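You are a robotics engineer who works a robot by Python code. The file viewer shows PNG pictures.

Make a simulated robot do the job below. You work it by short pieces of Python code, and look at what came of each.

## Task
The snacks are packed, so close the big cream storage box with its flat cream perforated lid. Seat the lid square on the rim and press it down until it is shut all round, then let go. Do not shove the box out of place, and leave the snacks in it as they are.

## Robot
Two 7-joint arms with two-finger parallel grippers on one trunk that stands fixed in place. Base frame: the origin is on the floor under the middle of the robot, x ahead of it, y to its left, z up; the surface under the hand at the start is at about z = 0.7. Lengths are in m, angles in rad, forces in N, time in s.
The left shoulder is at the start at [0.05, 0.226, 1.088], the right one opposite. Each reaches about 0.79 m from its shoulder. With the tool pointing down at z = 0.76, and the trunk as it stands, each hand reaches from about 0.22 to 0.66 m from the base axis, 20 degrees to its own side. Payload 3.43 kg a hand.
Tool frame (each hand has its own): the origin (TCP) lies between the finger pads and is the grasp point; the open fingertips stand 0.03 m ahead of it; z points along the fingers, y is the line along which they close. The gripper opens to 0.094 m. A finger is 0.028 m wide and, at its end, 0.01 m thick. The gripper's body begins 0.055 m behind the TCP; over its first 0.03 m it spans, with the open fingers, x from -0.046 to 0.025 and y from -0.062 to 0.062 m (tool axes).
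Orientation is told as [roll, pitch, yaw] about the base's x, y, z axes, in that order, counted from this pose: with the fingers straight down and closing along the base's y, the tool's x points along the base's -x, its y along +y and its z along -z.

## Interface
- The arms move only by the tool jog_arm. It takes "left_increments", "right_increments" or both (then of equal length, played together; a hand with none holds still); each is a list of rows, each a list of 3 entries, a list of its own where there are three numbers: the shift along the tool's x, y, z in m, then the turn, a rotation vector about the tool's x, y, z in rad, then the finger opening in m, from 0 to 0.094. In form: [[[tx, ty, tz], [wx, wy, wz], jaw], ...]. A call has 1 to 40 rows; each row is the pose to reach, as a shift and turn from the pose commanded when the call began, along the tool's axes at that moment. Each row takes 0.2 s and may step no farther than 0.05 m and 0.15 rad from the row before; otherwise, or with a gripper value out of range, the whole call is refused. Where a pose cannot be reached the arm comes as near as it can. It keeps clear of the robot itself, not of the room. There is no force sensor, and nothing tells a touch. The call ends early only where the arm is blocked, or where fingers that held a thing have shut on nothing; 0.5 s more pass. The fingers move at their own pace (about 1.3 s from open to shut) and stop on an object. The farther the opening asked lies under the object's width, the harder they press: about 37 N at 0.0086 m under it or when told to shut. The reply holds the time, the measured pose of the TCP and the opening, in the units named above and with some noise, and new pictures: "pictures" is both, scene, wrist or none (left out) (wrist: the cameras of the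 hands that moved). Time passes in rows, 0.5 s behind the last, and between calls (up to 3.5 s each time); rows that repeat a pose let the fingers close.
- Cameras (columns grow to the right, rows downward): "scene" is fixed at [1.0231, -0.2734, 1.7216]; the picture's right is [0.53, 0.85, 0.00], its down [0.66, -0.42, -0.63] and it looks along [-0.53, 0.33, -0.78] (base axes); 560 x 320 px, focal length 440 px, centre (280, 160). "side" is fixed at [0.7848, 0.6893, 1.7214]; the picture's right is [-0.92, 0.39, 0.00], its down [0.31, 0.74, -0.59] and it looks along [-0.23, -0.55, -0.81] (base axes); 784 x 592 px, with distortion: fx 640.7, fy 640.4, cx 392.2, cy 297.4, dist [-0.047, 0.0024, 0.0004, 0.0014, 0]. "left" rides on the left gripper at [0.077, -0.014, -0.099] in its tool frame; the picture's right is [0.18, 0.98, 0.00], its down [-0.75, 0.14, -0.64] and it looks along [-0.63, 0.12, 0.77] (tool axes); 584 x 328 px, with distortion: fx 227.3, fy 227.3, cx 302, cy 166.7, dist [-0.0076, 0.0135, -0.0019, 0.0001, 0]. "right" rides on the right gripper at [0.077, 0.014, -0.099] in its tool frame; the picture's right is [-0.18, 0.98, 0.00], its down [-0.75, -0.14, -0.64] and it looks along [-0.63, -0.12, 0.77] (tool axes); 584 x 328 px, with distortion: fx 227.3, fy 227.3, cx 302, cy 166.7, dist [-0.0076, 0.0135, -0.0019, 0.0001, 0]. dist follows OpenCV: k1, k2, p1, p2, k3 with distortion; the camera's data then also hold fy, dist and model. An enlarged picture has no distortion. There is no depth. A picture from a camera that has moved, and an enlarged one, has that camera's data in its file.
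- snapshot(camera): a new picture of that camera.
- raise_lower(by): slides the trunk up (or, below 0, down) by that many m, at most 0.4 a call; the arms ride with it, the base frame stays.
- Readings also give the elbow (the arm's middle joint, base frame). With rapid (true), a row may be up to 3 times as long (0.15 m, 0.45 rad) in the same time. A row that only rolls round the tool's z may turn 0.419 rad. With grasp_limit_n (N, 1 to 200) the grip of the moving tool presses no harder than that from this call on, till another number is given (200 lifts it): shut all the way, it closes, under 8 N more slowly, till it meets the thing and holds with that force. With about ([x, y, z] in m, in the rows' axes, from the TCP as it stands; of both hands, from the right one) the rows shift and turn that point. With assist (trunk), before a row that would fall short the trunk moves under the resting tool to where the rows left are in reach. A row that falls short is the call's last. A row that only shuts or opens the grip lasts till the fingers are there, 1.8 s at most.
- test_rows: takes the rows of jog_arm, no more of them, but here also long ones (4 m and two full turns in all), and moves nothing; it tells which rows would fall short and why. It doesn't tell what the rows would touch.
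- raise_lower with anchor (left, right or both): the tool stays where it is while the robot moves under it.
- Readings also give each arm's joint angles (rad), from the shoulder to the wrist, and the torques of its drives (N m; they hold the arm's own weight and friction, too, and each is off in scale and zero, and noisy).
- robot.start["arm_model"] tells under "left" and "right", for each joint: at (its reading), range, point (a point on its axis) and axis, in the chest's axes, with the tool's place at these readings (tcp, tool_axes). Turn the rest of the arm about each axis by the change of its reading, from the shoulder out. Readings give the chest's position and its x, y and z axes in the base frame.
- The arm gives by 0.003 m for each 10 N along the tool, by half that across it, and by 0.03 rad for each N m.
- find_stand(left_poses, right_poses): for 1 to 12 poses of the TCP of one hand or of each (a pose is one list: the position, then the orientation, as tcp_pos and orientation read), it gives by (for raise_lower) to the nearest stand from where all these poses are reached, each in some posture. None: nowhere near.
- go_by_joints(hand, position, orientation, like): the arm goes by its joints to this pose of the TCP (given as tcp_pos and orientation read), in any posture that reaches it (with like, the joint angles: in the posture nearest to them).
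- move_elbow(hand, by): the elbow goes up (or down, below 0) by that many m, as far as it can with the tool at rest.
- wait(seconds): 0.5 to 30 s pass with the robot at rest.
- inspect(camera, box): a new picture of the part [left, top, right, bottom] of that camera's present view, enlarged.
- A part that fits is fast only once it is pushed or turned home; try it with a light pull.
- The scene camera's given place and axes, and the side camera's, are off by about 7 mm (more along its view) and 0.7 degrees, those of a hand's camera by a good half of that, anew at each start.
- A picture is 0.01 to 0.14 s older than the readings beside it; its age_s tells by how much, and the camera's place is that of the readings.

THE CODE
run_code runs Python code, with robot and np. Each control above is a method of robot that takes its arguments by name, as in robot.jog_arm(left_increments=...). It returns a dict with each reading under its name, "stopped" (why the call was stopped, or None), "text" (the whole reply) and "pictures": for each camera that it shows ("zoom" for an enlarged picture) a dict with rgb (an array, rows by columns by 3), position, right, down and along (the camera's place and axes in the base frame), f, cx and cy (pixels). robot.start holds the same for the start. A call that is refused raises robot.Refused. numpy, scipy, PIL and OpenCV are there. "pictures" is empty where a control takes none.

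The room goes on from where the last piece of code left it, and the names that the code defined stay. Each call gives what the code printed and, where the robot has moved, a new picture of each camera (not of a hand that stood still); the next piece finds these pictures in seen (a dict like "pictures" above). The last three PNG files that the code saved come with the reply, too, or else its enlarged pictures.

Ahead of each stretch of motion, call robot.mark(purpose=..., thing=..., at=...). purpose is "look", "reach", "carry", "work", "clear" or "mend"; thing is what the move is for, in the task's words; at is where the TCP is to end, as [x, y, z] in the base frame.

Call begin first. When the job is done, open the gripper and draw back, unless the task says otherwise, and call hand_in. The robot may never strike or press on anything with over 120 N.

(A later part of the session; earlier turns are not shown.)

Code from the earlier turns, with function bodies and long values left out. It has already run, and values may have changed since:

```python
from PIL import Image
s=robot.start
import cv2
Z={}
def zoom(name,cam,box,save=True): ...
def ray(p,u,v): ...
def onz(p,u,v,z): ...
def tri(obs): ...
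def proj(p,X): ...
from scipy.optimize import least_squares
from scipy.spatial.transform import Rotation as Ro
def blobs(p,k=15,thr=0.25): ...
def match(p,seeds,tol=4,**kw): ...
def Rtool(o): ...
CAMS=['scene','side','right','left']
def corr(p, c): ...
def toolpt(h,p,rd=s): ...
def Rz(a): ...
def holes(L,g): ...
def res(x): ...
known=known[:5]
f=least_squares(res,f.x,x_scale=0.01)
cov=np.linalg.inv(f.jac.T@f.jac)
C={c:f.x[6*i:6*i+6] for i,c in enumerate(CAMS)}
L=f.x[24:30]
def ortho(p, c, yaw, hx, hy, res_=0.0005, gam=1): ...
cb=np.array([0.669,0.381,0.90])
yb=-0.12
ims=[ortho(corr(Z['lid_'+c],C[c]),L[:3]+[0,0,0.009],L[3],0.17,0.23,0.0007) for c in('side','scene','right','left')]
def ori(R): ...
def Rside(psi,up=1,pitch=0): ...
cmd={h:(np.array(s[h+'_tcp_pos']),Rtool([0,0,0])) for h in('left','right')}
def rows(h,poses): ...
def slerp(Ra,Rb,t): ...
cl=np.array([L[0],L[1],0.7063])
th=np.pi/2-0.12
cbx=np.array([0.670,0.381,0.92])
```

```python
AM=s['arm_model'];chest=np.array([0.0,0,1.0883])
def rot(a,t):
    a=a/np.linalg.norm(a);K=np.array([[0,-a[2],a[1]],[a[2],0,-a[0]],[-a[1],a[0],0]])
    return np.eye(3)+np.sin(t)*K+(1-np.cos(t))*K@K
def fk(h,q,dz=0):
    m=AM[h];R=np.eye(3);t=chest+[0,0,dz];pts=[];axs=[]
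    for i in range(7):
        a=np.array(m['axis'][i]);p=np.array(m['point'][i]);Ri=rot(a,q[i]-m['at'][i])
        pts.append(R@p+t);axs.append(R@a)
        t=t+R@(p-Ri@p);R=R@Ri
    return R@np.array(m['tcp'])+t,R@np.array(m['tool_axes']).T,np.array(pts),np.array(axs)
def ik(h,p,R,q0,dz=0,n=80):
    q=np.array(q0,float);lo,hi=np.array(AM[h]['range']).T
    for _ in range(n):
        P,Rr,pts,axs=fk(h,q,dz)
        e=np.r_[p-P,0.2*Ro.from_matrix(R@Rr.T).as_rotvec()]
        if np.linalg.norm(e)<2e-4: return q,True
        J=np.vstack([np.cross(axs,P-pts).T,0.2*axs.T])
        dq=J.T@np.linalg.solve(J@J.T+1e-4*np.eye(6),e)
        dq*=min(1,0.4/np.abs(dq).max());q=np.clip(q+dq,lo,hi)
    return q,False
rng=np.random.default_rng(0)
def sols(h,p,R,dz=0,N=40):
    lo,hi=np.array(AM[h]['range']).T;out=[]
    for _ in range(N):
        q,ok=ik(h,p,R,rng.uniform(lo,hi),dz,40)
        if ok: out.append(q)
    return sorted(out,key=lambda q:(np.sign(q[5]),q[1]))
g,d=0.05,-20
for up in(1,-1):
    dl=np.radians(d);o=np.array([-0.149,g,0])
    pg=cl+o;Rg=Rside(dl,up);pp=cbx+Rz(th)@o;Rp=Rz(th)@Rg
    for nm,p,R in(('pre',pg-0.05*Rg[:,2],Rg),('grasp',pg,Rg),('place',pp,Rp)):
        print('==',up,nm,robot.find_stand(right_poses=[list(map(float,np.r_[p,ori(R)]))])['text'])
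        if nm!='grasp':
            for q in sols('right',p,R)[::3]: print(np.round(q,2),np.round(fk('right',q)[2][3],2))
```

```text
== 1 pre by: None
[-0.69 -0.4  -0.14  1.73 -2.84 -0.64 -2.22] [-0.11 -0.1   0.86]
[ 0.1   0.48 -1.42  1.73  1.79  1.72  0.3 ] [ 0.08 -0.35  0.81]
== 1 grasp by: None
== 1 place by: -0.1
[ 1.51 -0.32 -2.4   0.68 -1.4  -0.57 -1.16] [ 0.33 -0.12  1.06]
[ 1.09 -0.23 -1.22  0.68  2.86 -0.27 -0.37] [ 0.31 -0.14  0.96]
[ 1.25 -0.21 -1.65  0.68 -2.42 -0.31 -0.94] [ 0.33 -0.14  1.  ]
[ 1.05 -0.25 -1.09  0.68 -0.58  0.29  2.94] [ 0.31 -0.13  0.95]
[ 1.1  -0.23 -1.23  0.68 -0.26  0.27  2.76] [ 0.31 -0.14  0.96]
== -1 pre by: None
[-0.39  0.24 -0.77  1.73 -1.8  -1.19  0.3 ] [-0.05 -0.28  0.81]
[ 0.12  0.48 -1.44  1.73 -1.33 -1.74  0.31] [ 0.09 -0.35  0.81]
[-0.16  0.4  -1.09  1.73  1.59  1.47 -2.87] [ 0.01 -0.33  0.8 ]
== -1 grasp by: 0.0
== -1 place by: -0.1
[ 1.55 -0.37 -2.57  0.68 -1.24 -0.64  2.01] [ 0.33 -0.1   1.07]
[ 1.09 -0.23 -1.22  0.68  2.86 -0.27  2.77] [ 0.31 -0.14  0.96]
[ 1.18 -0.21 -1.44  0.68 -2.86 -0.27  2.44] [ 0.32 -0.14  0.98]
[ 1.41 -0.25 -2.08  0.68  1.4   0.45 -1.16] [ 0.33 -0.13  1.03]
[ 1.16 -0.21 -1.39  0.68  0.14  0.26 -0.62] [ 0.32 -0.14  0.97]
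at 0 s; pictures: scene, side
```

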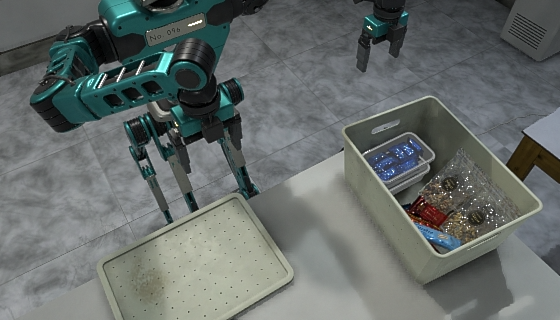

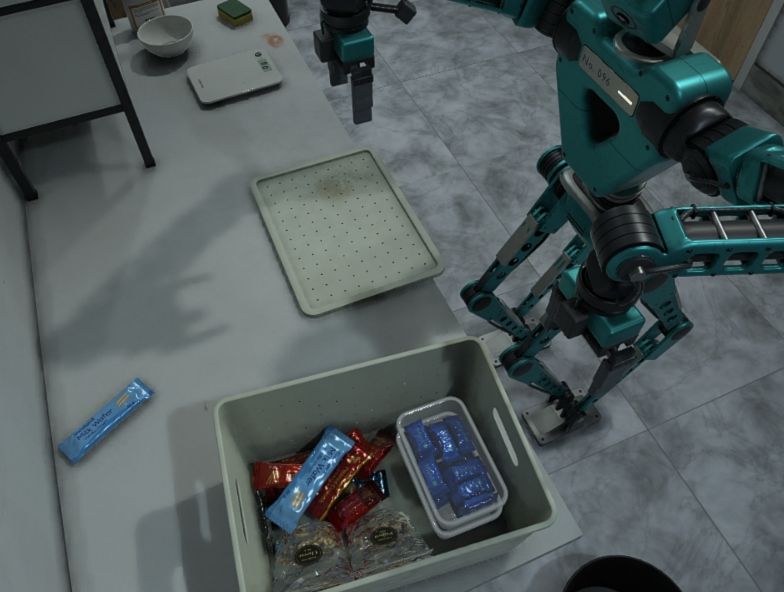

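```python
import time
def fs(h,poses):
    r=robot.find_stand(**{h+'_poses':[list(map(float,np.r_[p,ori(R)])) for p,R in poses]})
    return r.get('by')
t0=time.time()
for g in(0.0,0.04,0.08):
  for d in(-30,-15,0,15):
    line=f'g={g} d={d}: '
    for up in(1,-1):
        dl=np.radians(d);o=np.array([-0.149,g,0])
        pg=cl+o;Rg=Rside(dl,up);pp=cbx+Rz(th)@o;Rp=Rz(th)@Rg
        line+=f" | up={up} pre {fs('right',[(pg-[0.045,0,0],Rg)])} grasp {fs('right',[(pg,Rg)])} place {fs('right',[(pp,Rp)])}"
    print(line,round(time.time()-t0))
    if time.time()-t0>200: break
```

```text
g=0.0 d=-30:  | up=1 pre None grasp 0.0 place None | up=-1 pre 0.0 grasp 0.0 place None 0
g=0.0 d=-15:  | up=1 pre None grasp 0.1 place None | up=-1 pre 0.1 grasp 0.0 place None 0
g=0.0 d=0:  | up=1 pre 0.0 grasp 0.0 place None | up=-1 pre 0.0 grasp 0.0 place None 1
g=0.0 d=15:  | up=1 pre 0.0 grasp 0.0 place None | up=-1 pre 0.0 grasp 0.0 place None 1
g=0.04 d=-30:  | up=1 pre None grasp None place -0.1 | up=-1 pre 0.0 grasp 0.0 place -0.1 1
g=0.04 d=-15:  | up=1 pre None grasp -0.1 place None | up=-1 pre None grasp 0.0 place None 1
g=0.04 d=0:  | up=1 pre 0.1 grasp 0.0 place None | up=-1 pre 0.1 grasp 0.0 place None 2
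g=0.04 d=15:  | up=1 pre 0.0 grasp 0.0 place None | up=-1 pre 0.0 grasp 0.0 place None 2
g=0.08 d=-30:  | up=1 pre None grasp None place -0.1 | up=-1 pre 0.0 grasp 0.0 place -0.1 2
g=0.08 d=-15:  | up=1 pre None grasp None place -0.1 | up=-1 pre None grasp 0.0 place -0.1 2
g=0.08 d=0:  | up=1 pre None grasp None place None | up=-1 pre None grasp 0.0 place None 3
g=0.08 d=15:  | up=1 pre 0.0 grasp 0.0 place None | up=-1 pre 0.0 grasp 0.0 place None 3
at 0 s; pictures: scene, side
```

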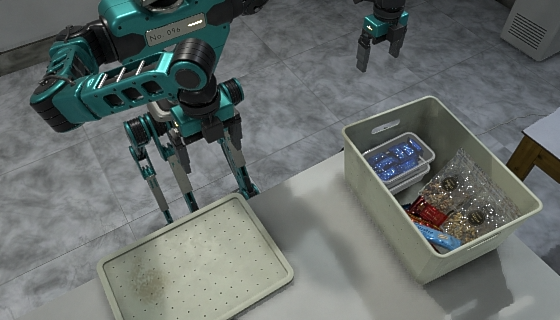

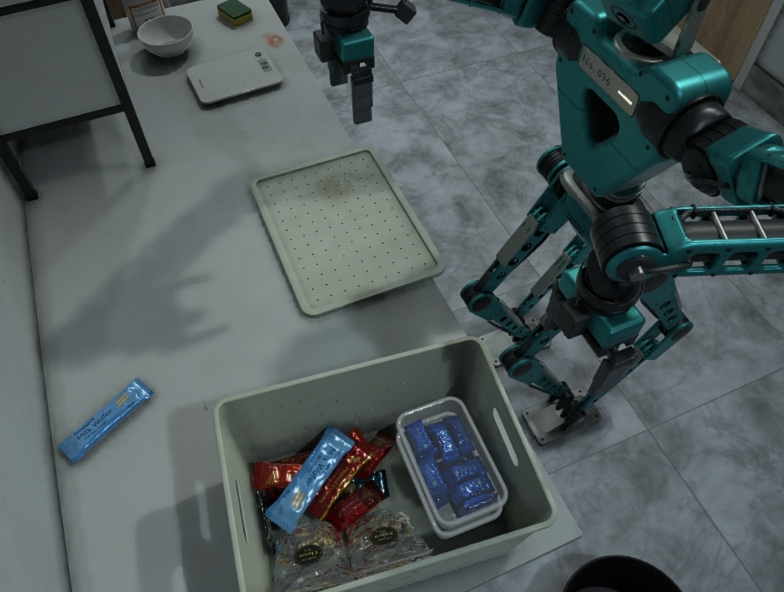

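```python
for g in(0.03,0.05,0.07,0.09):
  for d in(-25,-30,-35,-40,-45):
    up=-1
    dl=np.radians(d);o=np.array([-0.149,g,0])
    pg=cl+o;Rg=Rside(dl,up);pp=cbx+Rz(th)@o;Rp=Rz(th)@Rg
    w=pp-0.19*Rp[:,2]-np.array([0.05,-0.2256,1.0883])
    print(f"g={g} d={d}: pre {fs('right',[(pg-[0.045,0,0],Rg)])} grasp {fs('right',[(pg,Rg)])} place {fs('right',[(pp,Rp)])} all {fs('right',[(pg-[0.045,0,0],Rg),(pg,Rg),(pp,Rp)])}",round(np.linalg.norm(w),3),round(np.linalg.norm(w+[0,0,.1]),3))
g,d=0.06,-32
dl=np.radians(d);o=np.array([-0.149,g,0])
pg=cl+o;Rg=Rside(dl,up);pp=cbx+Rz(th)@o;Rp=Rz(th)@Rg
for nm,p,R in(('pre',pg-[0.045,0,0],Rg),('grasp',pg,Rg),('place',pp,Rp)):
    print(nm)
    for q in sols('right',p,R,N=80)[::2]: print(np.round(q,2),np.round(fk('right',q)[2][3],2))
```

```text
g=0.03 d=-25: pre 0.0 grasp 0.0 place -0.1 all -0.1 0.585 0.564
g=0.03 d=-30: pre 0.0 grasp 0.0 place -0.1 all -0.1 0.579 0.558
g=0.03 d=-35: pre 0.0 grasp 0.0 place -0.1 all -0.1 0.574 0.553
g=0.03 d=-40: pre 0.0 grasp 0.0 place -0.1 all -0.1 0.572 0.551
g=0.03 d=-45: pre 0.0 grasp 0.0 place -0.1 all -0.1 0.571 0.55
g=0.05 d=-25: pre 0.0 grasp 0.0 place -0.1 all -0.1 0.57 0.549
g=0.05 d=-30: pre 0.0 grasp 0.0 place -0.1 all -0.1 0.564 0.543
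g=0.05 d=-35: pre 0.0 grasp 0.0 place -0.1 all -0.1 0.56 0.539
g=0.05 d=-40: pre 0.0 grasp 0.0 place -0.1 all -0.1 0.558 0.537
g=0.05 d=-45: pre 0.1 grasp 0.0 place -0.1 all None 0.558 0.536
g=0.07 d=-25: pre 0.0 grasp 0.0 place -0.1 all -0.1 0.556 0.534
g=0.07 d=-30: pre 0.0 grasp 0.0 place -0.1 all -0.1 0.55 0.528
g=0.07 d=-35: pre 0.0 grasp 0.0 place -0.1 all -0.1 0.547 0.525
g=0.07 d=-40: pre 0.1 grasp 0.0 place -0.1 all None 0.545 0.523
g=0.07 d=-45: pre 0.1 grasp 0.0 place -0.1 all None 0.545 0.523
g=0.09 d=-25: pre 0.0 grasp 0.0 place -0.1 all -0.1 0.542 0.519
g=0.09 d=-30: pre 0.0 grasp 0.0 place -0.1 all -0.1 0.537 0.514
g=0.09 d=-35: pre 0.1 grasp 0.0 place -0.1 all None 0.534 0.511
g=0.09 d=-40: pre 0.1 grasp 0.0 place -0.1 all None 0.533 0.51
g=0.09 d=-45: pre None grasp -0.1 place -0.1 all None 0.533 0.511
pre
[-0.62 -0.4  -0.21  1.66 -2.53 -0.84  0.63] [-0.1  -0.1   0.85]
[-0.53 -0.15 -0.43  1.66 -2.14 -1.03  0.4 ] [-0.09 -0.17  0.82]
[-0.31  0.16 -0.8   1.66 -1.74 -1.4   0.25] [-0.03 -0.26  0.8 ]
[-0.14  0.29 -1.05  1.66 -1.54 -1.62  0.23] [ 0.02 -0.3   0.79]
[-0.12  0.3  -1.07  1.66 -1.52 -1.64  0.23] [ 0.02 -0.3   0.79]
[ 0.21  0.39 -1.49  1.66 -1.2  -1.97  0.31] [ 0.11 -0.32  0.81]
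[-0.1   0.31 -1.1   1.66  1.64  1.67 -2.91] [ 0.03 -0.3   0.79]
grasp
[-0.44 -0.25 -0.32  1.59 -2.2  -0.92  0.4 ] [-0.06 -0.14  0.82]
[-0.26  0.07 -0.68  1.59 -1.76 -1.27  0.23] [-0.01 -0.23  0.79]
[-0.09  0.23 -0.95  1.59 -1.52 -1.51  0.22] [ 0.04 -0.28  0.79]
[ 0.05  0.31 -1.14  1.59 -1.37 -1.67  0.24] [ 0.07 -0.3   0.79]
[ 0.14  0.34 -1.26  1.59 -1.28 -1.76  0.26] [ 0.1  -0.31  0.8 ]
[ 0.27  0.37 -1.44  1.59 -1.14 -1.88  0.31] [ 0.13 -0.32  0.81]
[ 0.4   0.38 -1.6   1.59 -1.   -1.99  0.37] [ 0.16 -0.32  0.82]
[ 0.38  0.38 -1.57  1.59 -1.03 -1.97  0.36] [ 0.16 -0.32  0.82]
[-0.08  0.23 -0.96  1.59  1.63  1.52 -2.92] [ 0.04 -0.28  0.79]
[ 0.28  0.37 -1.44  1.59  2.    1.89 -2.83] [ 0.13 -0.32  0.81]
place
[ 0.86 -0.28 -0.91  0.9   0.71 -0.09 -1.77] [ 0.28 -0.13  0.91]
[ 0.89 -0.26 -0.96  0.9   0.5  -0.08 -1.5 ] [ 0.28 -0.13  0.91]
[ 0.91 -0.25 -1.01  0.9   0.14 -0.07 -1.08] [ 0.29 -0.14  0.92]
[ 0.95 -0.23 -1.08  0.9  -0.34 -0.07 -0.52] [ 0.29 -0.14  0.92]
[ 1.43 -0.22 -2.03  0.9  -0.9  -0.48  1.1 ] [ 0.34 -0.14  1.04]
[ 0.97 -0.21 -1.14  0.9  -0.61 -0.08 -0.19] [ 0.3  -0.14  0.93]
[ 1.35 -0.19 -1.88  0.9  -0.96 -0.41  0.99] [ 0.34 -0.15  1.02]
[ 1.1  -0.18 -1.38  0.9  -1.02 -0.19  0.5 ] [ 0.31 -0.15  0.96]
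[ 1.12 -0.17 -1.44  0.9  -1.04 -0.21  0.57] [ 0.32 -0.15  0.96]
[ 1.2  -0.17 -1.59  0.9  -1.04 -0.28  0.74] [ 0.33 -0.16  0.98]
[ 0.87 -0.27 -0.93  0.9  -2.5   0.09  1.47] [ 0.28 -0.13  0.91]
[ 0.9  -0.25 -0.99  0.9  -2.86  0.07  1.91] [ 0.28 -0.13  0.92]
[ 0.94 -0.23 -1.07  0.9   2.86  0.07  2.55] [ 0.29 -0.14  0.92]
[ 1.01 -0.2  -1.22  0.9   2.29  0.11 -3.  ] [ 0.3  -0.15  0.94]
[ 1.03 -0.19 -1.26  0.9   2.22  0.13 -2.89] [ 0.31 -0.15  0.94]
at 0 s; pictures: scene, side
```

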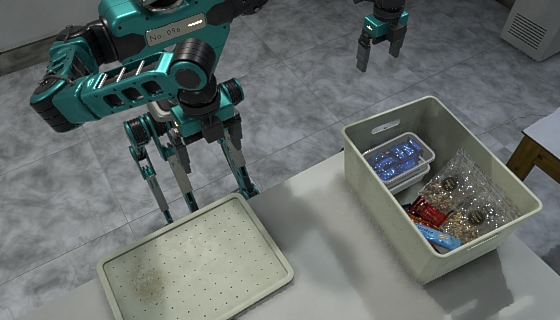

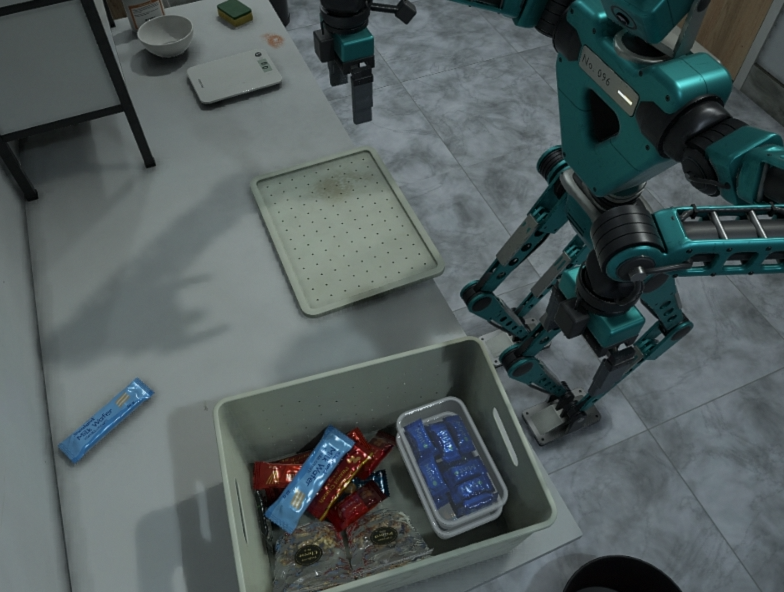

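```python
for g,d in((0.03,-30),(0.05,-30),(0.05,-35),(0.07,-30)):
    dl=np.radians(d);o=np.array([-0.149,g,0])
    pg=cl+o;Rg=Rside(dl,-1);pp=cbx+Rz(th)@o;Rp=Rz(th)@Rg
    print(g,d,'place',[(dz,fs('right',[(pp+[0,0,dz],Rp)])) for dz in(0.02,0.04,0.06,0.08,0.1,0.13,0.16,0.2)])
    print('   pre',[(dz,fs('right',[(pg+[-0.045,0,dz],Rg)])) for dz in(0.02,0.04,0.06,0.08,0.1,0.115,0.15,0.2)])
    print('   pre far',[(dx,fs('right',[(pg+[-dx,0,0.09],Rg)])) for dx in(0.05,0.06,0.07,0.08)])
def Rpress(psi,tilt):
    return Rz(psi)@Ro.from_rotvec([0,-tilt,0]).as_matrix()@np.diag([-1.,1,-1])
for a,b in((0,0),(0.1,0),(0.15,0),(0.195,0),(0.19,-0.14),(0.1,-0.145),(0.1,0.145),(0.05,0.145),(0,0.145),(-0.195,0),(-0.19,0.14),(-0.19,-0.14)):
    tip=np.array([0.67,0.381,0.905+0.09])+Rz(-0.12)@[a,b,0];psi=np.arctan2(tip[1]-0.226,tip[0]-0.05)
    print((a,b),tip,[(t,fs('left',[(tip-0.03*Rpress(psi,np.radians(t))[:,2],Rpress(psi,np.radians(t)))])) for t in(0,20,35,50,65,75)])
```

```text
0.03 -30 place [(0.02, -0.1), (0.04, -0.1), (0.06, -0.1), (0.08, -0.1), (0.1, 0.0), (0.13, 0.0), (0.16, 0.0), (0.2, 0.0)]
   pre [(0.02, 0.0), (0.04, 0.0), (0.06, 0.0), (0.08, 0.0), (0.1, 0.0), (0.115, 0.0), (0.15, 0.0), (0.2, 0.0)]
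   pre far [(0.05, 0.0), (0.06, None), (0.07, None), (0.08, None)]
0.05 -30 place [(0.02, -0.1), (0.04, -0.1), (0.06, -0.1), (0.08, -0.1), (0.1, 0.0), (0.13, 0.0), (0.16, 0.0), (0.2, 0.0)]
   pre [(0.02, 0.0), (0.04, 0.0), (0.06, 0.0), (0.08, 0.0), (0.1, 0.0), (0.115, 0.0), (0.15, 0.0), (0.2, 0.0)]
   pre far [(0.05, 0.0), (0.06, None), (0.07, None), (0.08, None)]
0.05 -35 place [(0.02, -0.1), (0.04, -0.1), (0.06, -0.1), (0.08, -0.1), (0.1, 0.0), (0.13, 0.0), (0.16, 0.0), (0.2, 0.0)]
   pre [(0.02, 0.0), (0.04, 0.0), (0.06, 0.0), (0.08, 0.0), (0.1, 0.0), (0.115, 0.0), (0.15, 0.0), (0.2, 0.0)]
   pre far [(0.05, -0.1), (0.06, None), (0.07, None), (0.08, None)]
0.07 -30 place [(0.02, -0.1), (0.04, -0.1), (0.06, -0.1), (0.08, -0.1), (0.1, 0.0), (0.13, 0.0), (0.16, 0.0), (0.2, 0.0)]
   pre [(0.02, 0.0), (0.04, 0.0), (0.06, 0.0), (0.08, 0.0), (0.1, 0.0), (0.115, 0.0), (0.15, 0.0), (0.2, 0.0)]
   pre far [(0.05, 0.0), (0.06, None), (0.07, None), (0.08, None)]
(0, 0) [0.67  0.381 0.995] [(0, None), (20, 0.1), (35, 0.1), (50, 0.0), (65, 0.0), (75, 0.0)]
(0.1, 0) [0.7693 0.369  0.995 ] [(0, None), (20, None), (35, None), (50, 0.0), (65, 0.0), (75, 0.0)]
(0.15, 0) [0.8189 0.363  0.995 ] [(0, None), (20, None), (35, None), (50, None), (65, None), (75, None)]
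(0.195, 0) [0.8636 0.3577 0.995 ] [(0, None), (20, None), (35, None), (50, None), (65, None), (75, None)]
(0.19, -0.14) [0.8419 0.2193 0.995 ] [(0, None), (20, None), (35, None), (50, None), (65, None), (75, None)]
(0.1, -0.145) [0.7519 0.2251 0.995 ] [(0, None), (20, None), (35, None), (50, 0.0), (65, 0.0), (75, 0.0)]
(0.1, 0.145) [0.7866 0.513  0.995 ] [(0, None), (20, None), (35, None), (50, None), (65, None), (75, None)]
(0.05, 0.145) [0.737 0.519 0.995] [(0, None), (20, None), (35, None), (50, None), (65, 0.0), (75, 0.0)]
(0, 0.145) [0.6874 0.525  0.995 ] [(0, None), (20, None), (35, None), (50, 0.0), (65, 0.0), (75, 0.0)]
(-0.195, 0) [0.4764 0.4043 0.995 ] [(0, 0.0), (20, 0.0), (35, 0.0), (50, 0.0), (65, 0.0), (75, 0.0)]
(-0.19, 0.14) [0.4981 0.5427 0.995 ] [(0, 0.1), (20, 0.1), (35, 0.0), (50, 0.0), (65, 0.0), (75, 0.0)]
(-0.19, -0.14) [0.4646 0.2648 0.995 ] [(0, 0.0), (20, 0.0), (35, 0.0), (50, 0.0), (65, -0.1), (75, 0.1)]
at 0 s; pictures: scene, side
```

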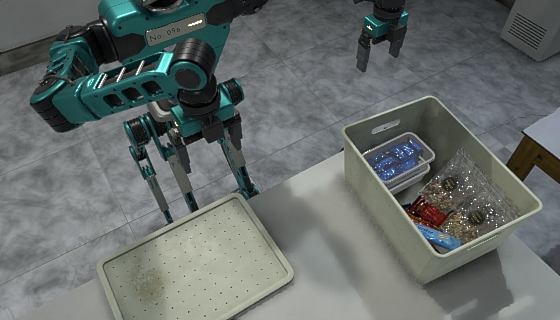

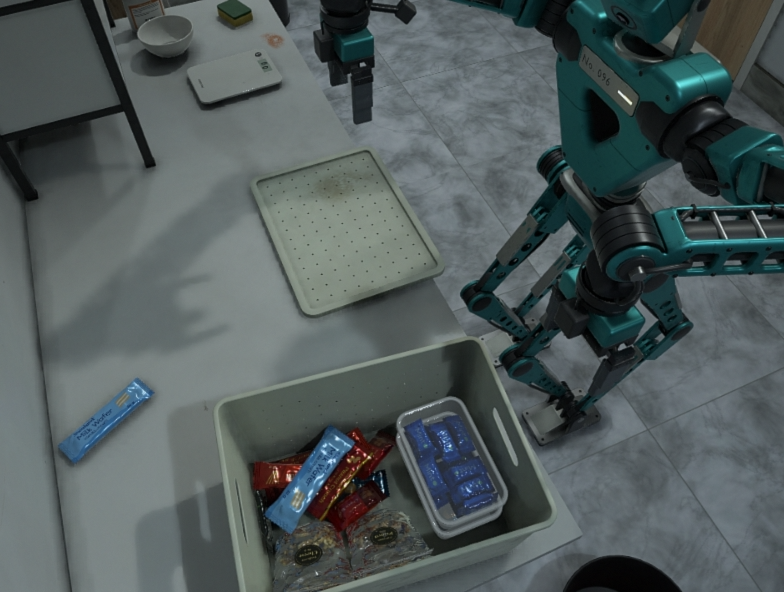

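```python
g,d=0.05,-30
dl=np.radians(d);o=np.array([-0.149,g,0])
pg=cl+o;Rg=Rside(dl,-1);pp=cbx+Rz(th)@o;Rp=Rz(th)@Rg
ps=[(pp+[0,0,z],Rp,0.06) for z in(0.2,0.15,0.12,0.1,0.08,0.06,0.04,0.02,0,-0.02)]
print(robot.test_rows(right_increments=rows('right',ps))['text'])
for z in (0.1,0.08,0.05,0):
    print(z,robot.test_rows(right_increments=rows('right',[(np.array([0.65,-0.1,1.0]),Rside(0.2,-1),0.06),(pp+[0,0,z],Rp,0.06)]))['text'])
```

```text
right hand would fall short: row 1, 2, 3, 4, 5, 6, 7, 8, 9, 10 (row 1: joint 5, 7 at its end (1 is at the shoulder); short by 0.031 m and 0.244 rad; another posture of the arm reaches the last pose; with assist the robot looks for a place from which the rows are in reach)
0.1 right hand would fall short: row 1, 2 (row 1: joint 3, 5 at its end (1 is at the shoulder); short by 0.022 m and 0.262 rad; another posture of the arm reaches the last pose; with assist the robot looks for a place from which the rows are in reach)
0.08 right hand would fall short: row 1, 2 (row 1: joint 3, 5 at its end (1 is at the shoulder); short by 0.022 m and 0.262 rad; another posture of the arm reaches the last pose; with assist the robot looks for a place from which the rows are in reach)
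0.05 right hand would fall short: row 1, 2 (row 1: joint 3, 5 at its end (1 is at the shoulder); short by 0.022 m and 0.262 rad; another posture of the arm reaches the last pose; with assist the robot looks for a place from which the rows are in reach)
0 right hand would fall short: row 1, 2 (row 1: joint 3, 5 at its end (1 is at the shoulder); short by 0.022 m and 0.262 rad; another posture of the arm reaches the last pose; with assist the robot looks for a place from which the rows are in reach)
at 0 s; pictures: scene, side
```

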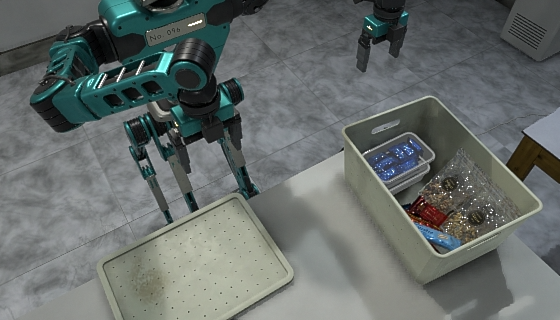

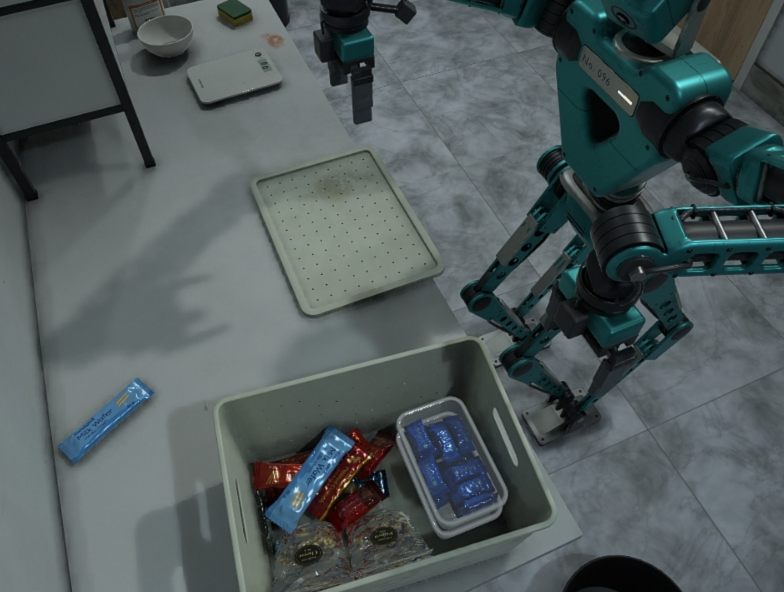

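```python
q0=np.array(s['right_joint angles'])
ppre=pg-[0.045,0,0]
qa,ok=ik('right',ppre,Rg,[-0.15,0.3,-1.05,1.66,-1.55,-1.6,0.23]);print(qa,ok)
qb=qa.copy();qb[4]+=np.pi;qb[5]*=-1;qb[6]-=np.pi
def carry_ps():
    return [(pg,Rg,0.05),(pg+[0.02,0,0.1],Rg,0.05),(pg+[0.12,0.04,0.22],Rz(0.3)@Rg,0.05),(np.array([0.6,0.05,0.97]),Rz(0.9)@Rg,0.05),(pp+[0,0,0.04],Rp,0.05),(pp,Rp,0.05),(pp-[0,0,0.01],Rp,0.05),(pp-0.06*Rp[:,2],Rp,0.05)]
for qq in(qa,qb):
    ps=[]
    for t in np.linspace(0,1,17)[1:]:
        P,R,pts,_=fk('right',q0+(qq-q0)*t);ps.append((P,R,0.06));print(np.round(P,3),np.round(R[:,2],2),np.round(R[:,1],2),np.round(pts[3],2))
    print(robot.test_rows(right_increments=rows('right',ps+carry_ps()))['text'])
```

```text
[-0.1544  0.3366 -1.0378  1.6903 -1.5329 -1.5851  0.2481] True
[ 0.531 -0.069  1.067] [ 0.03  0.18 -0.98] [0.13 0.97 0.18] [ 0.34 -0.3   1.15]
[ 0.545 -0.03   1.02 ] [ 0.05  0.36 -0.93] [0.28 0.89 0.36] [ 0.34 -0.3   1.11]
[0.552 0.006 0.98 ] [ 0.07  0.52 -0.85] [0.43 0.75 0.5 ] [ 0.34 -0.3   1.07]
[0.555 0.038 0.947] [ 0.11  0.67 -0.73] [0.58 0.55 0.59] [ 0.34 -0.3   1.04]
[0.555 0.064 0.921] [ 0.16  0.79 -0.6 ] [0.72 0.32 0.62] [ 0.33 -0.3   1.  ]
[0.553 0.083 0.899] [ 0.24  0.86 -0.44] [0.83 0.06 0.56] [ 0.32 -0.31  0.97]
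[0.55  0.092 0.881] [ 0.33  0.9  -0.29] [ 0.89 -0.19  0.42] [ 0.3  -0.31  0.93]
[0.546 0.092 0.864] [ 0.45  0.88 -0.15] [ 0.88 -0.41  0.22] [ 0.28 -0.31  0.9 ]
[0.54  0.082 0.847] [ 0.58  0.82 -0.03] [ 0.82 -0.58 -0.02] [ 0.25 -0.31  0.88]
[0.531 0.063 0.829] [0.7  0.71 0.07] [ 0.69 -0.67 -0.27] [ 0.22 -0.31  0.85]
[0.517 0.036 0.809] [0.82 0.55 0.12] [ 0.53 -0.68 -0.51] [ 0.19 -0.31  0.83]
[0.495 0.002 0.787] [0.92 0.37 0.14] [ 0.36 -0.61 -0.71] [ 0.16 -0.31  0.82]
[ 0.466 -0.037  0.764] [0.98 0.16 0.13] [ 0.19 -0.49 -0.85] [ 0.12 -0.31  0.81]
[ 0.426 -0.078  0.741] [ 0.99 -0.07  0.1 ] [ 0.07 -0.32 -0.94] [ 0.09 -0.31  0.8 ]
[ 0.377 -0.12   0.721] [ 0.96 -0.29  0.05] [ 0.   -0.15 -0.99] [ 0.05 -0.31  0.8 ]
[ 0.317 -0.16   0.706] [ 0.87 -0.5  -0.  ] [-0. -0. -1.] [ 0.02 -0.31  0.8 ]
right hand would fall short: row 12, 13, 14, 15, 16, 17, 18, 19, 20, 21, 22, 23, 24 (row 12: joint 3, 5 at its end (1 is at the shoulder); short by 0.006 m and 0.681 rad; another posture of the arm reaches the last pose; with assist the robot looks for a place from which the rows are in reach)
[ 0.481 -0.079  1.07 ] [-0.24  0.12 -0.96] [-0.13  0.98  0.16] [ 0.34 -0.3   1.15]
[ 0.445 -0.055  1.035] [-0.47  0.22 -0.85] [-0.19  0.92  0.34] [ 0.34 -0.3   1.11]
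[ 0.409 -0.037  1.014] [-0.68  0.3  -0.67] [-0.17  0.83  0.54] [ 0.34 -0.3   1.07]
[ 0.375 -0.024  1.004] [-0.83  0.34 -0.43] [-0.08  0.71  0.7 ] [ 0.34 -0.3   1.04]
[ 0.349 -0.018  1.004] [-0.92  0.35 -0.16] [0.08 0.57 0.82] [ 0.33 -0.3   1.  ]
[ 0.331 -0.017  1.01 ] [-0.93  0.34  0.14] [0.28 0.42 0.86] [ 0.32 -0.31  0.97]
[ 0.324 -0.023  1.016] [-0.86  0.29  0.42] [0.5  0.28 0.82] [ 0.3  -0.31  0.93]
[ 0.327 -0.033  1.019] [-0.71  0.22  0.67] [0.7  0.14 0.7 ] [ 0.28 -0.31  0.9 ]
[ 0.337 -0.048  1.015] [-0.49  0.13  0.86] [0.87 0.02 0.49] [ 0.25 -0.31  0.88]
[ 0.352 -0.066  1.001] [-0.23  0.03  0.97] [ 0.97 -0.07  0.24] [ 0.22 -0.31  0.85]
[ 0.368 -0.085  0.975] [ 0.04 -0.08  1.  ] [ 0.99 -0.13 -0.05] [ 0.19 -0.31  0.83]
[ 0.381 -0.105  0.936] [ 0.31 -0.19  0.93] [ 0.92 -0.16 -0.35] [ 0.16 -0.31  0.82]
[ 0.385 -0.123  0.887] [ 0.55 -0.3   0.78] [ 0.78 -0.16 -0.61] [ 0.12 -0.31  0.81]
[ 0.377 -0.139  0.83 ] [ 0.73 -0.39  0.56] [ 0.56 -0.13 -0.82] [ 0.09 -0.31  0.8 ]
[ 0.355 -0.152  0.768] [ 0.84 -0.46  0.29] [ 0.29 -0.08 -0.95] [ 0.05 -0.31  0.8 ]
[ 0.317 -0.16   0.706] [ 0.87 -0.5  -0.  ] [ 0.  0. -1.] [ 0.02 -0.31  0.8 ]
right hand would fall short: row 11, 12, 13, 14, 15, 16, 17, 18, 19, 20, 21, 22, 23, 24 (row 11: the arm would meet the robot's body; short by 0.009 m and 1.588 rad; another posture of the arm reaches the last pose; with assist the robot looks for a place from which the rows are in reach)
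at 0 s; pictures: scene, side
```

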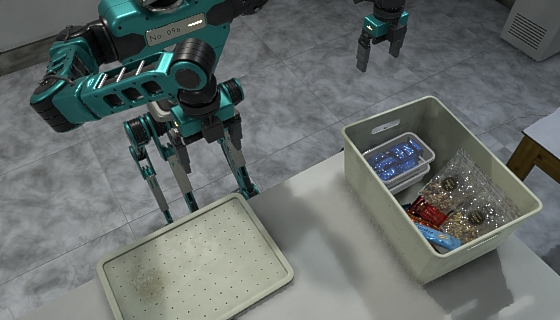

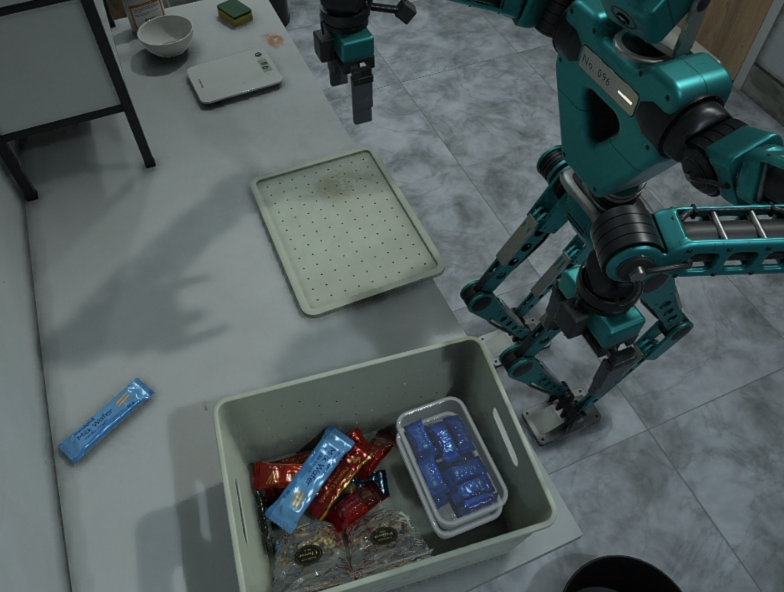

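```python
def test(h,ps):
    r=robot.test_rows(**{h+'_increments':rows(h,ps)});return r
Rp1=Rside(th+dl,1)
for roll in(0,0.8,1.57,-0.8,-1.57):
    Rr=Rp1@Rz(roll)
    r=test('right',[(pp+[0,0,z],Rr,0.06) for z in(0.2,0.15,0.12,0.1,0.08,0.06,0.04,0.02,0,-0.02)])
    print(roll,r['text'])
print({k:v for k,v in r.items() if k not in('pictures','text')})
def follow(h,q,ps,dz=0,show=False):
    p0,R0,_,_=fk(h,q,dz);out=[]
    for i,(p,R,*_) in enumerate(ps):
        n=int(max(np.linalg.norm(p-p0)/0.025,Ro.from_matrix(R0.T@R).magnitude()/0.075))+1
        for t in np.arange(1,n+1)/n:
            q,ok=ik(h,p0+(p-p0)*t,slerp(R0,R,t),q,dz,15)
        p0,R0=p,R;out.append((q,ok))
        if show: print(i+1,np.round(q,2),ok,np.round(fk(h,q,dz)[2][3],2))
    return out
ps=[fk('right',q0+(qa-q0)*t)[:2] for t in np.linspace(0,1,17)[1:]]
_=follow('right',q0,ps,show=True)
print('carry from qa');_=follow('right',qa,carry_ps(),show=True)
print('carry from qb');_=follow('right',qb,carry_ps(),show=True)
```

```text
0 every row is in reach
0.8 every row is in reach
1.57 every row is in reach
-0.8 every row is in reach
-1.57 every row is in reach
{'stopped': None, 'every row is in reach': ''}
1 [ 1.74  0.32 -1.28  1.18 -1.45  1.79 -2.09] True [ 0.34 -0.3   1.14]
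2 [ 1.61  0.32 -1.26  1.22 -1.46  1.57 -1.93] True [ 0.34 -0.3   1.11]
3 [ 1.48  0.32 -1.23  1.25 -1.48  1.35 -1.77] True [ 0.34 -0.3   1.07]
4 [ 1.34  0.31 -1.2   1.28 -1.5   1.14 -1.62] True [ 0.34 -0.3   1.03]
5 [ 1.21  0.31 -1.17  1.32 -1.51  0.92 -1.46] True [ 0.33 -0.3   0.99]
6 [ 1.07  0.31 -1.14  1.35 -1.53  0.71 -1.3 ] True [ 0.31 -0.3   0.95]
7 [ 0.93  0.3  -1.1   1.39 -1.55  0.5  -1.15] True [ 0.29 -0.3   0.92]
8 [ 0.79  0.3  -1.07  1.42 -1.58  0.29 -0.99] True [ 0.27 -0.3   0.89]
9 [ 0.65  0.29 -1.02  1.45 -1.61  0.08 -0.83] True [ 0.24 -0.3   0.86]
10 [ 0.5   0.27 -0.98  1.49 -1.6  -0.12 -0.71] True [ 0.2  -0.29  0.83]
11 [ 0.37  0.27 -0.96  1.52 -1.63 -0.34 -0.53] True [ 0.17 -0.29  0.82]
12 [ 0.23  0.26 -0.93  1.55 -1.65 -0.55 -0.37] True [ 0.13 -0.29  0.8 ]
13 [ 0.09  0.25 -0.89  1.59 -1.67 -0.75 -0.21] True [ 0.09 -0.29  0.79]
14 [-0.05  0.23 -0.86  1.62 -1.69 -0.96 -0.06] True [ 0.05 -0.28  0.79]
15 [-0.19  0.22 -0.82  1.66 -1.71 -1.16  0.1 ] True [ 0.01 -0.28  0.79]
16 [-0.34  0.2  -0.79  1.69 -1.73 -1.36  0.26] True [-0.04 -0.27  0.8 ]
carry from qa
1 [-0.06  0.3  -1.    1.63 -1.47 -1.52  0.23] True [ 0.04 -0.3   0.79]
2 [-0.03  0.33 -0.94  1.97 -1.4  -1.52 -0.1 ] True [ 0.05 -0.31  0.8 ]
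3 [ 0.29  0.31 -0.83  2.11 -0.95 -1.27 -0.49] True [ 0.15 -0.3   0.81]
4 [ 0.75  0.13 -0.91  1.61 -0.41 -0.73 -0.59] True [ 0.27 -0.25  0.87]
5 [ 1.09 -0.19 -1.19  0.92 -0.06 -0.08 -0.59] True [ 0.32 -0.15  0.96]
6 [ 0.99 -0.23 -1.11  0.82 -0.15  0.01 -0.65] True [ 0.3  -0.14  0.94]
7 [ 0.97 -0.25 -1.08  0.79 -0.17  0.04 -0.67] True [ 0.29 -0.13  0.93]
8 [ 0.91  0.01 -1.16  1.24 -0.13 -0.15 -0.63] True [ 0.29 -0.21  0.91]
carry from qb
1 [-0.06  0.3  -1.    1.63  1.67  1.52 -2.91] True [ 0.04 -0.3   0.79]
2 [ 0.4   0.5  -1.43  1.97  2.05  1.93 -3.  ] False [ 0.16 -0.35  0.84]
3 [ 1.15  0.55 -1.74  2.11  2.67  1.84 -3.  ] False [ 0.29 -0.37  0.98]
4 [ 1.35  0.3  -1.68  1.61  2.81  0.97 -2.94] True [ 0.34 -0.3   1.02]
5 [ 1.22 -0.15 -1.45  0.92  2.27  0.16 -2.64] True [ 0.33 -0.16  0.99]
6 [ 0.97 -0.25 -1.05  0.82  1.85 -0.03 -2.72] True [ 0.29 -0.13  0.93]
7 [ 0.9  -0.3  -0.89  0.79  1.82 -0.11 -2.87] True [ 0.28 -0.12  0.92]
8 [ 1.16  0.06 -1.55  1.24  2.3   0.3  -2.66] True [ 0.33 -0.22  0.97]
at 0 s; pictures: scene, side
```

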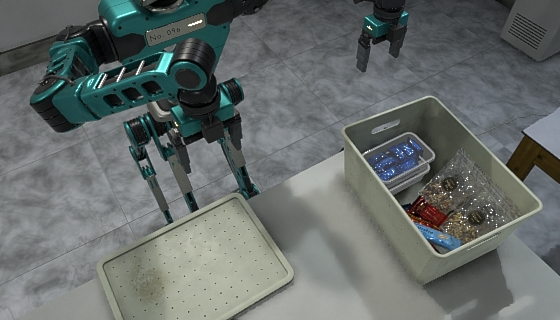

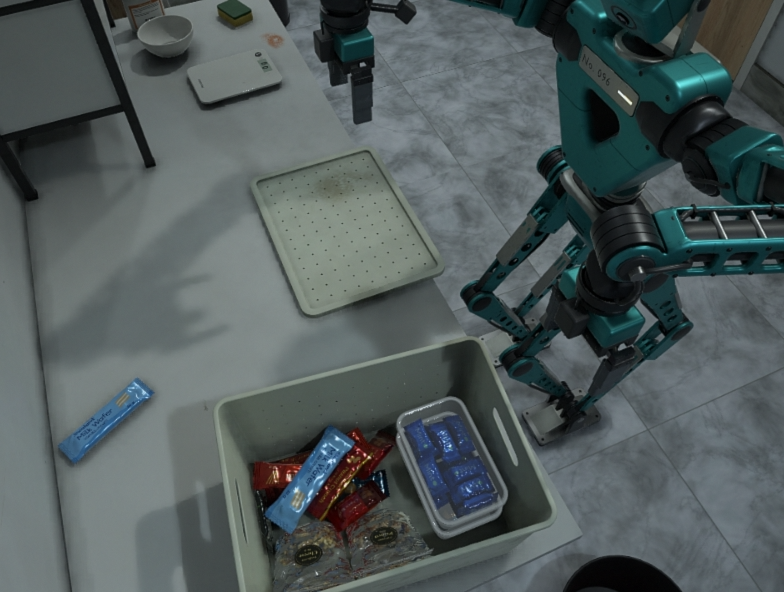

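```python
p=corr(Z['lid_c1'],C['side'])
print('table edge',onz(p,426,455,0.70),onz(p,505,590,0.70),onz(corr(Z['bc2'],C['side']),757,488,0.70))
p=corr(Z['lid_scene'],C['scene']);print(onz(p,0,248,0.70),onz(p,490,2,0.70))
for tgt in([0.32,-0.16,0.80],[0.34,-0.165,0.84],[0.36,-0.17,0.86]):
  for like in([-0.15,0.3,-1.05,1.9,-1.55,-1.6,0.0],[0.1,0.5,-1.2,2.0,-1.3,-1.8,0.0]):
    tgt=np.array(tgt);qq,ok=ik('right',tgt,Rg,like);dev=0;low=9
    a=np.array(s['right_tcp_pos']);u=(tgt-a)/np.linalg.norm(tgt-a)
    for t in np.linspace(0,1,41):
        P,R,pts,_=fk('right',q0+(qq-q0)*t);dev=max(dev,np.linalg.norm(np.cross(P-a,u)))
        low=min(low,(np.array([[0.11,0.014,-0.099],[0,0.062,0.03],[0,-0.062,0.03]])@R.T+P)[:,2].min())
    print(tgt,np.round(qq,2),ok,round(dev,3),round(low,3),fs('right',[(tgt,Rg)]))
```

```text
table edge [ 0.3951 -0.0005  0.7   ] [0.3952 0.0306 0.7   ] [0.3967 0.5478 0.7   ]
[ 0.3933 -0.4835  0.7   ] [0.4003 0.1336 0.7   ]
[ 0.32 -0.16  0.8 ] [-0.17  0.38 -1.02  2.04 -1.52 -1.59 -0.06] True 0.265 0.738 0.0
[ 0.32 -0.16  0.8 ] [ 0.07  0.48 -1.27  2.04 -1.38 -1.83 -0.03] True 0.256 0.738 0.0
[ 0.34  -0.165  0.84 ] [-0.12  0.37 -0.98  2.15 -1.47 -1.56 -0.2 ] True 0.265 0.778 0.0
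[ 0.34  -0.165  0.84 ] [ 0.12  0.49 -1.22  2.15 -1.33 -1.82 -0.16] True 0.253 0.778 0.0
[ 0.36 -0.17  0.86] [-0.07  0.36 -0.93  2.19 -1.4  -1.54 -0.28] True 0.263 0.798 0.0
[ 0.36 -0.17  0.86] [ 0.17  0.49 -1.18  2.19 -1.27 -1.8  -0.22] True 0.249 0.798 0.0
at 0 s; pictures: scene, side
```

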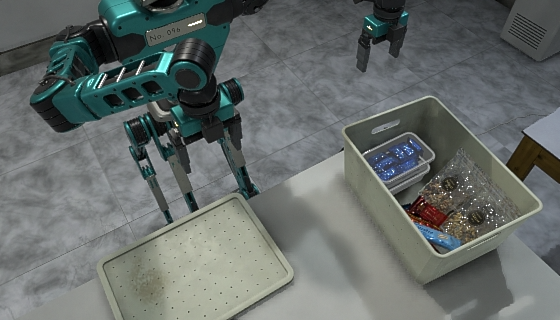

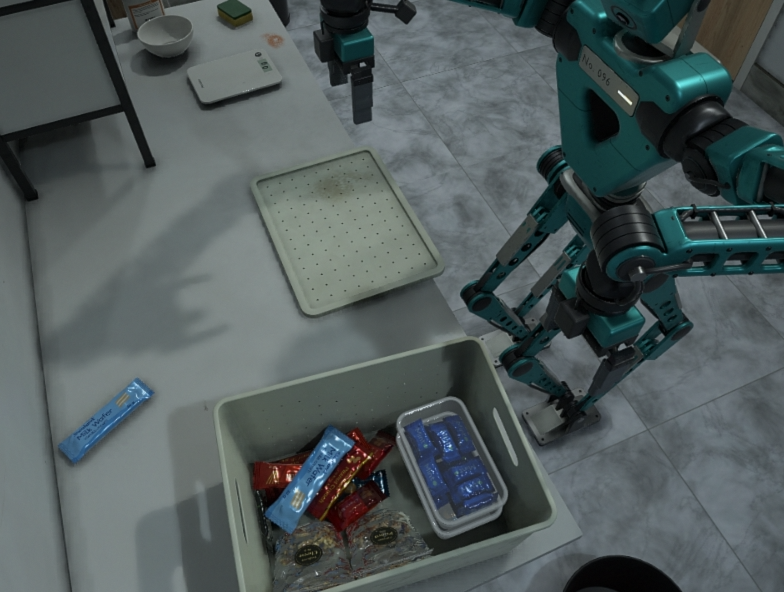

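```python
o=np.array([-0.1515,0.05,0]);pg=cl+o;pp=cbx+Rz(th)@o;ppre=pg-[0.043,0,0]
pA,RA=cmd['right']
wA=pA-0.19*RA[:,2]
pB=ppre+[0.0,0,0.07];wB=pB-0.19*Rg[:,2]
def approach(par,n=14,ease=False):
    out=[]
    ts=np.linspace(0,1,n+1)[1:]
    for t in ts:
        b=4*t*(1-t);b2=b*(1-2*t)
        w=wA+(wB-wA)*t+b*par[:3]
        R=Ro.from_rotvec(b*par[3:6]+b2*par[6:9]).as_matrix()@slerp(RA,Rg,t)
        out.append((w+0.19*R[:,2],R,0.094+(0.05-0.094)*t))
    return out
def cost(ps):
    P=np.array([pA]+[p[0] for p in ps]);Rs=[RA]+[p[1] for p in ps]
    return np.linalg.norm(np.diff(P,axis=0),axis=1).sum(),sum(Ro.from_matrix(a.T@b).magnitude() for a,b in zip(Rs,Rs[1:]))
good=[];t0=time.time();n=0;why={}
import re
while time.time()-t0<100:
    par=np.r_[rng.uniform([0,-0.25,-0.15],[0.18,0.08,0.1]),rng.normal(0,0.55,3),rng.normal(0,0.4,3)]
    ps=approach(par);n+=1
    try: tx=test('right',ps+[(ppre,Rg,0.05)]+carry_ps())['text']
    except robot.Refused as e: tx=str(e)
    if tx.startswith('every'): good.append((cost(ps),par))
    else:
        m=re.search(r'\(row (\d+): ([^;]*)',tx);k=(int(m.group(1))//4,m.group(2)[:30]) if m else tx[:60];why[k]=why.get(k,0)+1
print(n,len(good));print(sorted(why.items(),key=lambda a:-a[1])[:20])
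for c,par in sorted(good,key=lambda a:a[0][0]+0.15*a[0][1])[:10]: print(np.round(c,2),np.round(par,2))
```

```text
528 0
[((3, 'joint 3, 6 at its end (1 is at'), 224), ((2, 'joint 3, 6 at its end (1 is at'), 68), ((2, 'joint 3, 5 at its end (1 is at'), 43), ((0, 'joint 7 at its end (1 is at th'), 41), ((1, 'joint 3, 6 at its end (1 is at'), 21), ((2, 'joint 5 at its end (1 is at th'), 19), ((1, 'joint 7 at its end (1 is at th'), 17), ((1, 'joint 3, 5 at its end (1 is at'), 14), ((1, 'joint 6, 7 at its end (1 is at'), 13), ((0, 'joint 6, 7 at its end (1 is at'), 11), ((2, 'joint 5, 7 at its end (1 is at'), 11), ((0, 'joint 3, 6 at its end (1 is at'), 10), ((2, 'joint 3, 5, 6 at its end (1 is'), 9), ((1, 'joint 5 at its end (1 is at th'), 9), ((3, 'joint 3, 5, 6 at its end (1 is'), 7), ((3, 'joint 3, 5 at its end (1 is at'), 5), ((1, 'joint 5, 7 at its end (1 is at'), 3), ((1, 'joint 3, 7 at its end (1 is at'), 1), ((0, 'joint 3, 6, 7 at its end (1 is'), 1), ((2, 'joint 6, 7 at its end (1 is at'), 1)]
at 0 s; pictures: scene, side
```

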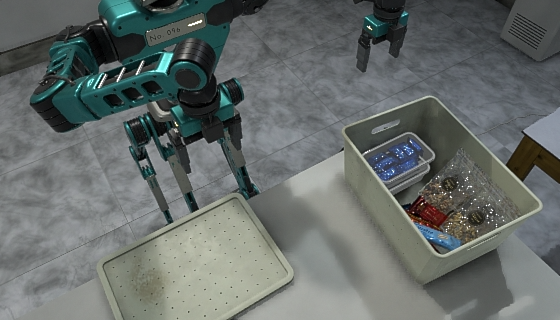

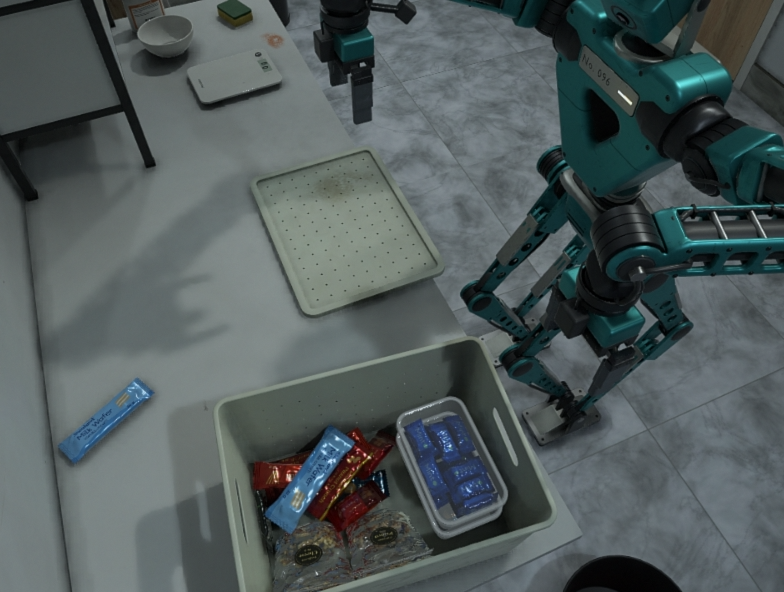

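```python
def jpath(qq):
    Ps=[];low=9
    for t in np.linspace(0,1,21):
        P,R,pts,_=fk('right',q0+(qq-q0)*t);Ps.append(P)
        low=min(low,(np.array([[0.11,0.014,-0.099],[0,0.062,0.03],[0,-0.062,0.03]])@R.T+P)[:,2].min())
    Ps=np.array(Ps);u=Ps[-1]-Ps[0];u/=np.linalg.norm(u)
    dev=np.linalg.norm(np.cross(Ps-Ps[0],u),axis=1).max()
    dev2=np.linalg.norm(Ps-np.linspace(Ps[0],Ps[-1],21),axis=1).max()
    return np.linalg.norm(np.diff(Ps,axis=0),axis=1).sum(),dev,dev2,low
out=[]
for x in(0.33,0.38,0.43):
  for y in(-0.24,-0.17,-0.10):
    for yaw in(-15,0,15,30):
      for pit in(0,15,30):
        tgt=np.array([x,y,0.82]);R=Rside(np.radians(yaw),-1,np.radians(pit))
        for like in([-0.15,0.3,-1.0,1.9,-1.5,-1.0,0.0],[-0.2,0.15,-0.3,2.0,-1.0,-0.6,-0.8],[0.1,0.6,-1.2,2.0,-1.0,-1.2,0.0]):
            qq,ok=ik('right',tgt,R,like)
            if not ok or qq[5]>-0.45: continue
            ln,dev,dev2,low=jpath(qq)
            out.append((ln+np.linalg.norm(tgt-pB),dev,dev2,low,tgt,yaw,pit,qq))
for r in sorted([r for r in out if r[2]<0.19],key=lambda r:r[0])[:20]:
    print(np.round(r[:4],3),r[4],r[5],r[6],np.round(r[7],2),np.round(fk('right',r[7])[2][3],2),fs('right',[(r[4],Rside(np.radians(r[5]),-1,np.radians(r[6])))]))
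```

```text
[0.49  0.121 0.121 0.751] [ 0.33 -0.17  0.82] 30 30 [ 0.27  1.31 -1.14  2.51 -0.34 -0.72 -0.25] [ 0.08 -0.51  1.  ] 0.0
[0.497 0.123 0.123 0.751] [ 0.33 -0.17  0.82] 30 30 [-0.11  1.23 -0.73  2.51 -0.22 -0.68 -0.46] [ 0.05 -0.51  0.97] 0.0
[0.502 0.118 0.124 0.751] [ 0.38 -0.17  0.82] 30 30 [ 0.42  1.23 -1.13  2.39 -0.11 -0.66 -0.39] [ 0.11 -0.51  0.98] 0.0
[0.503 0.123 0.126 0.752] [ 0.38 -0.17  0.82] 30 15 [ 0.24  1.22 -1.11  2.3  -0.84 -0.57  0.16] [ 0.09 -0.5   0.97] 0.0
[0.51  0.137 0.144 0.752] [ 0.33 -0.17  0.82] 30 15 [-0.3   1.18 -0.68  2.4  -0.95 -0.52  0.07] [ 0.03 -0.5   0.96] 0.0
[0.517 0.138 0.144 0.752] [ 0.33 -0.17  0.82] 30 15 [ 0.13  1.29 -1.16  2.4  -1.04 -0.68  0.25] [ 0.07 -0.51  0.99] 0.0
[0.52  0.123 0.13  0.751] [ 0.38 -0.17  0.82] 30 30 [ 0.13  1.16 -0.8   2.39  0.02 -0.66 -0.6 ] [ 0.08 -0.5   0.96] 0.0
[0.523 0.116 0.117 0.752] [ 0.43 -0.17  0.82] 30 15 [ 0.36  1.13 -1.08  2.17 -0.66 -0.48  0.05] [ 0.11 -0.49  0.96] 0.0
[0.534 0.133 0.137 0.752] [ 0.38 -0.1   0.82] 30 15 [ 0.33  0.96 -1.2   2.3  -0.66 -0.73 -0.16] [ 0.12 -0.46  0.91] 0.0
[0.54  0.112 0.113 0.751] [ 0.33 -0.24  0.82] 30 30 [ 0.18  1.6  -1.08  2.45 -0.68 -0.48  0.21] [ 0.06 -0.53  1.08] 0.0
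[0.544 0.112 0.116 0.751] [ 0.33 -0.24  0.82] 30 30 [-0.38  1.62 -0.54  2.45 -0.71 -0.5   0.26] [ 0.07 -0.53  1.09] 0.0
[0.544 0.142 0.144 0.752] [ 0.38 -0.1   0.82] 30 15 [ 0.05  0.86 -0.88  2.3  -0.53 -0.62 -0.43] [ 0.07 -0.45  0.88] 0.0
[0.544 0.155 0.155 0.752] [ 0.38 -0.17  0.82] 15 15 [ 0.19  1.06 -1.1   2.35 -0.76 -0.93 -0.01] [ 0.09 -0.48  0.93] 0.0
[0.545 0.119 0.136 0.751] [ 0.43 -0.17  0.82] 30 30 [ 0.58  1.15 -1.16  2.24  0.08 -0.62 -0.5 ] [ 0.13 -0.5   0.98] 0.0
[0.548 0.14  0.149 0.752] [ 0.33 -0.1   0.82] 30 15 [ 0.21  1.01 -1.25  2.41 -0.82 -0.81 -0.12] [ 0.09 -0.47  0.92] 0.0
[0.549 0.144 0.153 0.752] [ 0.33 -0.1   0.82] 30 15 [-0.13  0.9  -0.88  2.4  -0.72 -0.65 -0.37] [ 0.04 -0.45  0.89] 0.0
[0.551 0.166 0.168 0.752] [ 0.33 -0.17  0.82] 15 15 [ 0.07  1.12 -1.17  2.44 -0.94 -1.01  0.05] [ 0.07 -0.49  0.94] 0.0
[0.551 0.148 0.158 0.754] [ 0.38 -0.17  0.82] 30 0 [ 0.18  1.14 -1.14  2.16 -1.5  -0.68  0.67] [ 0.08 -0.49  0.95] 0.0
[0.552 0.132 0.132 0.752] [ 0.43 -0.1   0.82] 30 15 [ 0.44  0.91 -1.17  2.18 -0.52 -0.65 -0.2 ] [ 0.14 -0.45  0.91] 0.0
[0.554 0.15  0.162 0.751] [ 0.38 -0.17  0.82] 30 0 [-0.15  1.03 -0.73  2.16 -1.59 -0.48  0.66] [ 0.04 -0.48  0.92] 0.0
at 0 s; pictures: scene, side
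```

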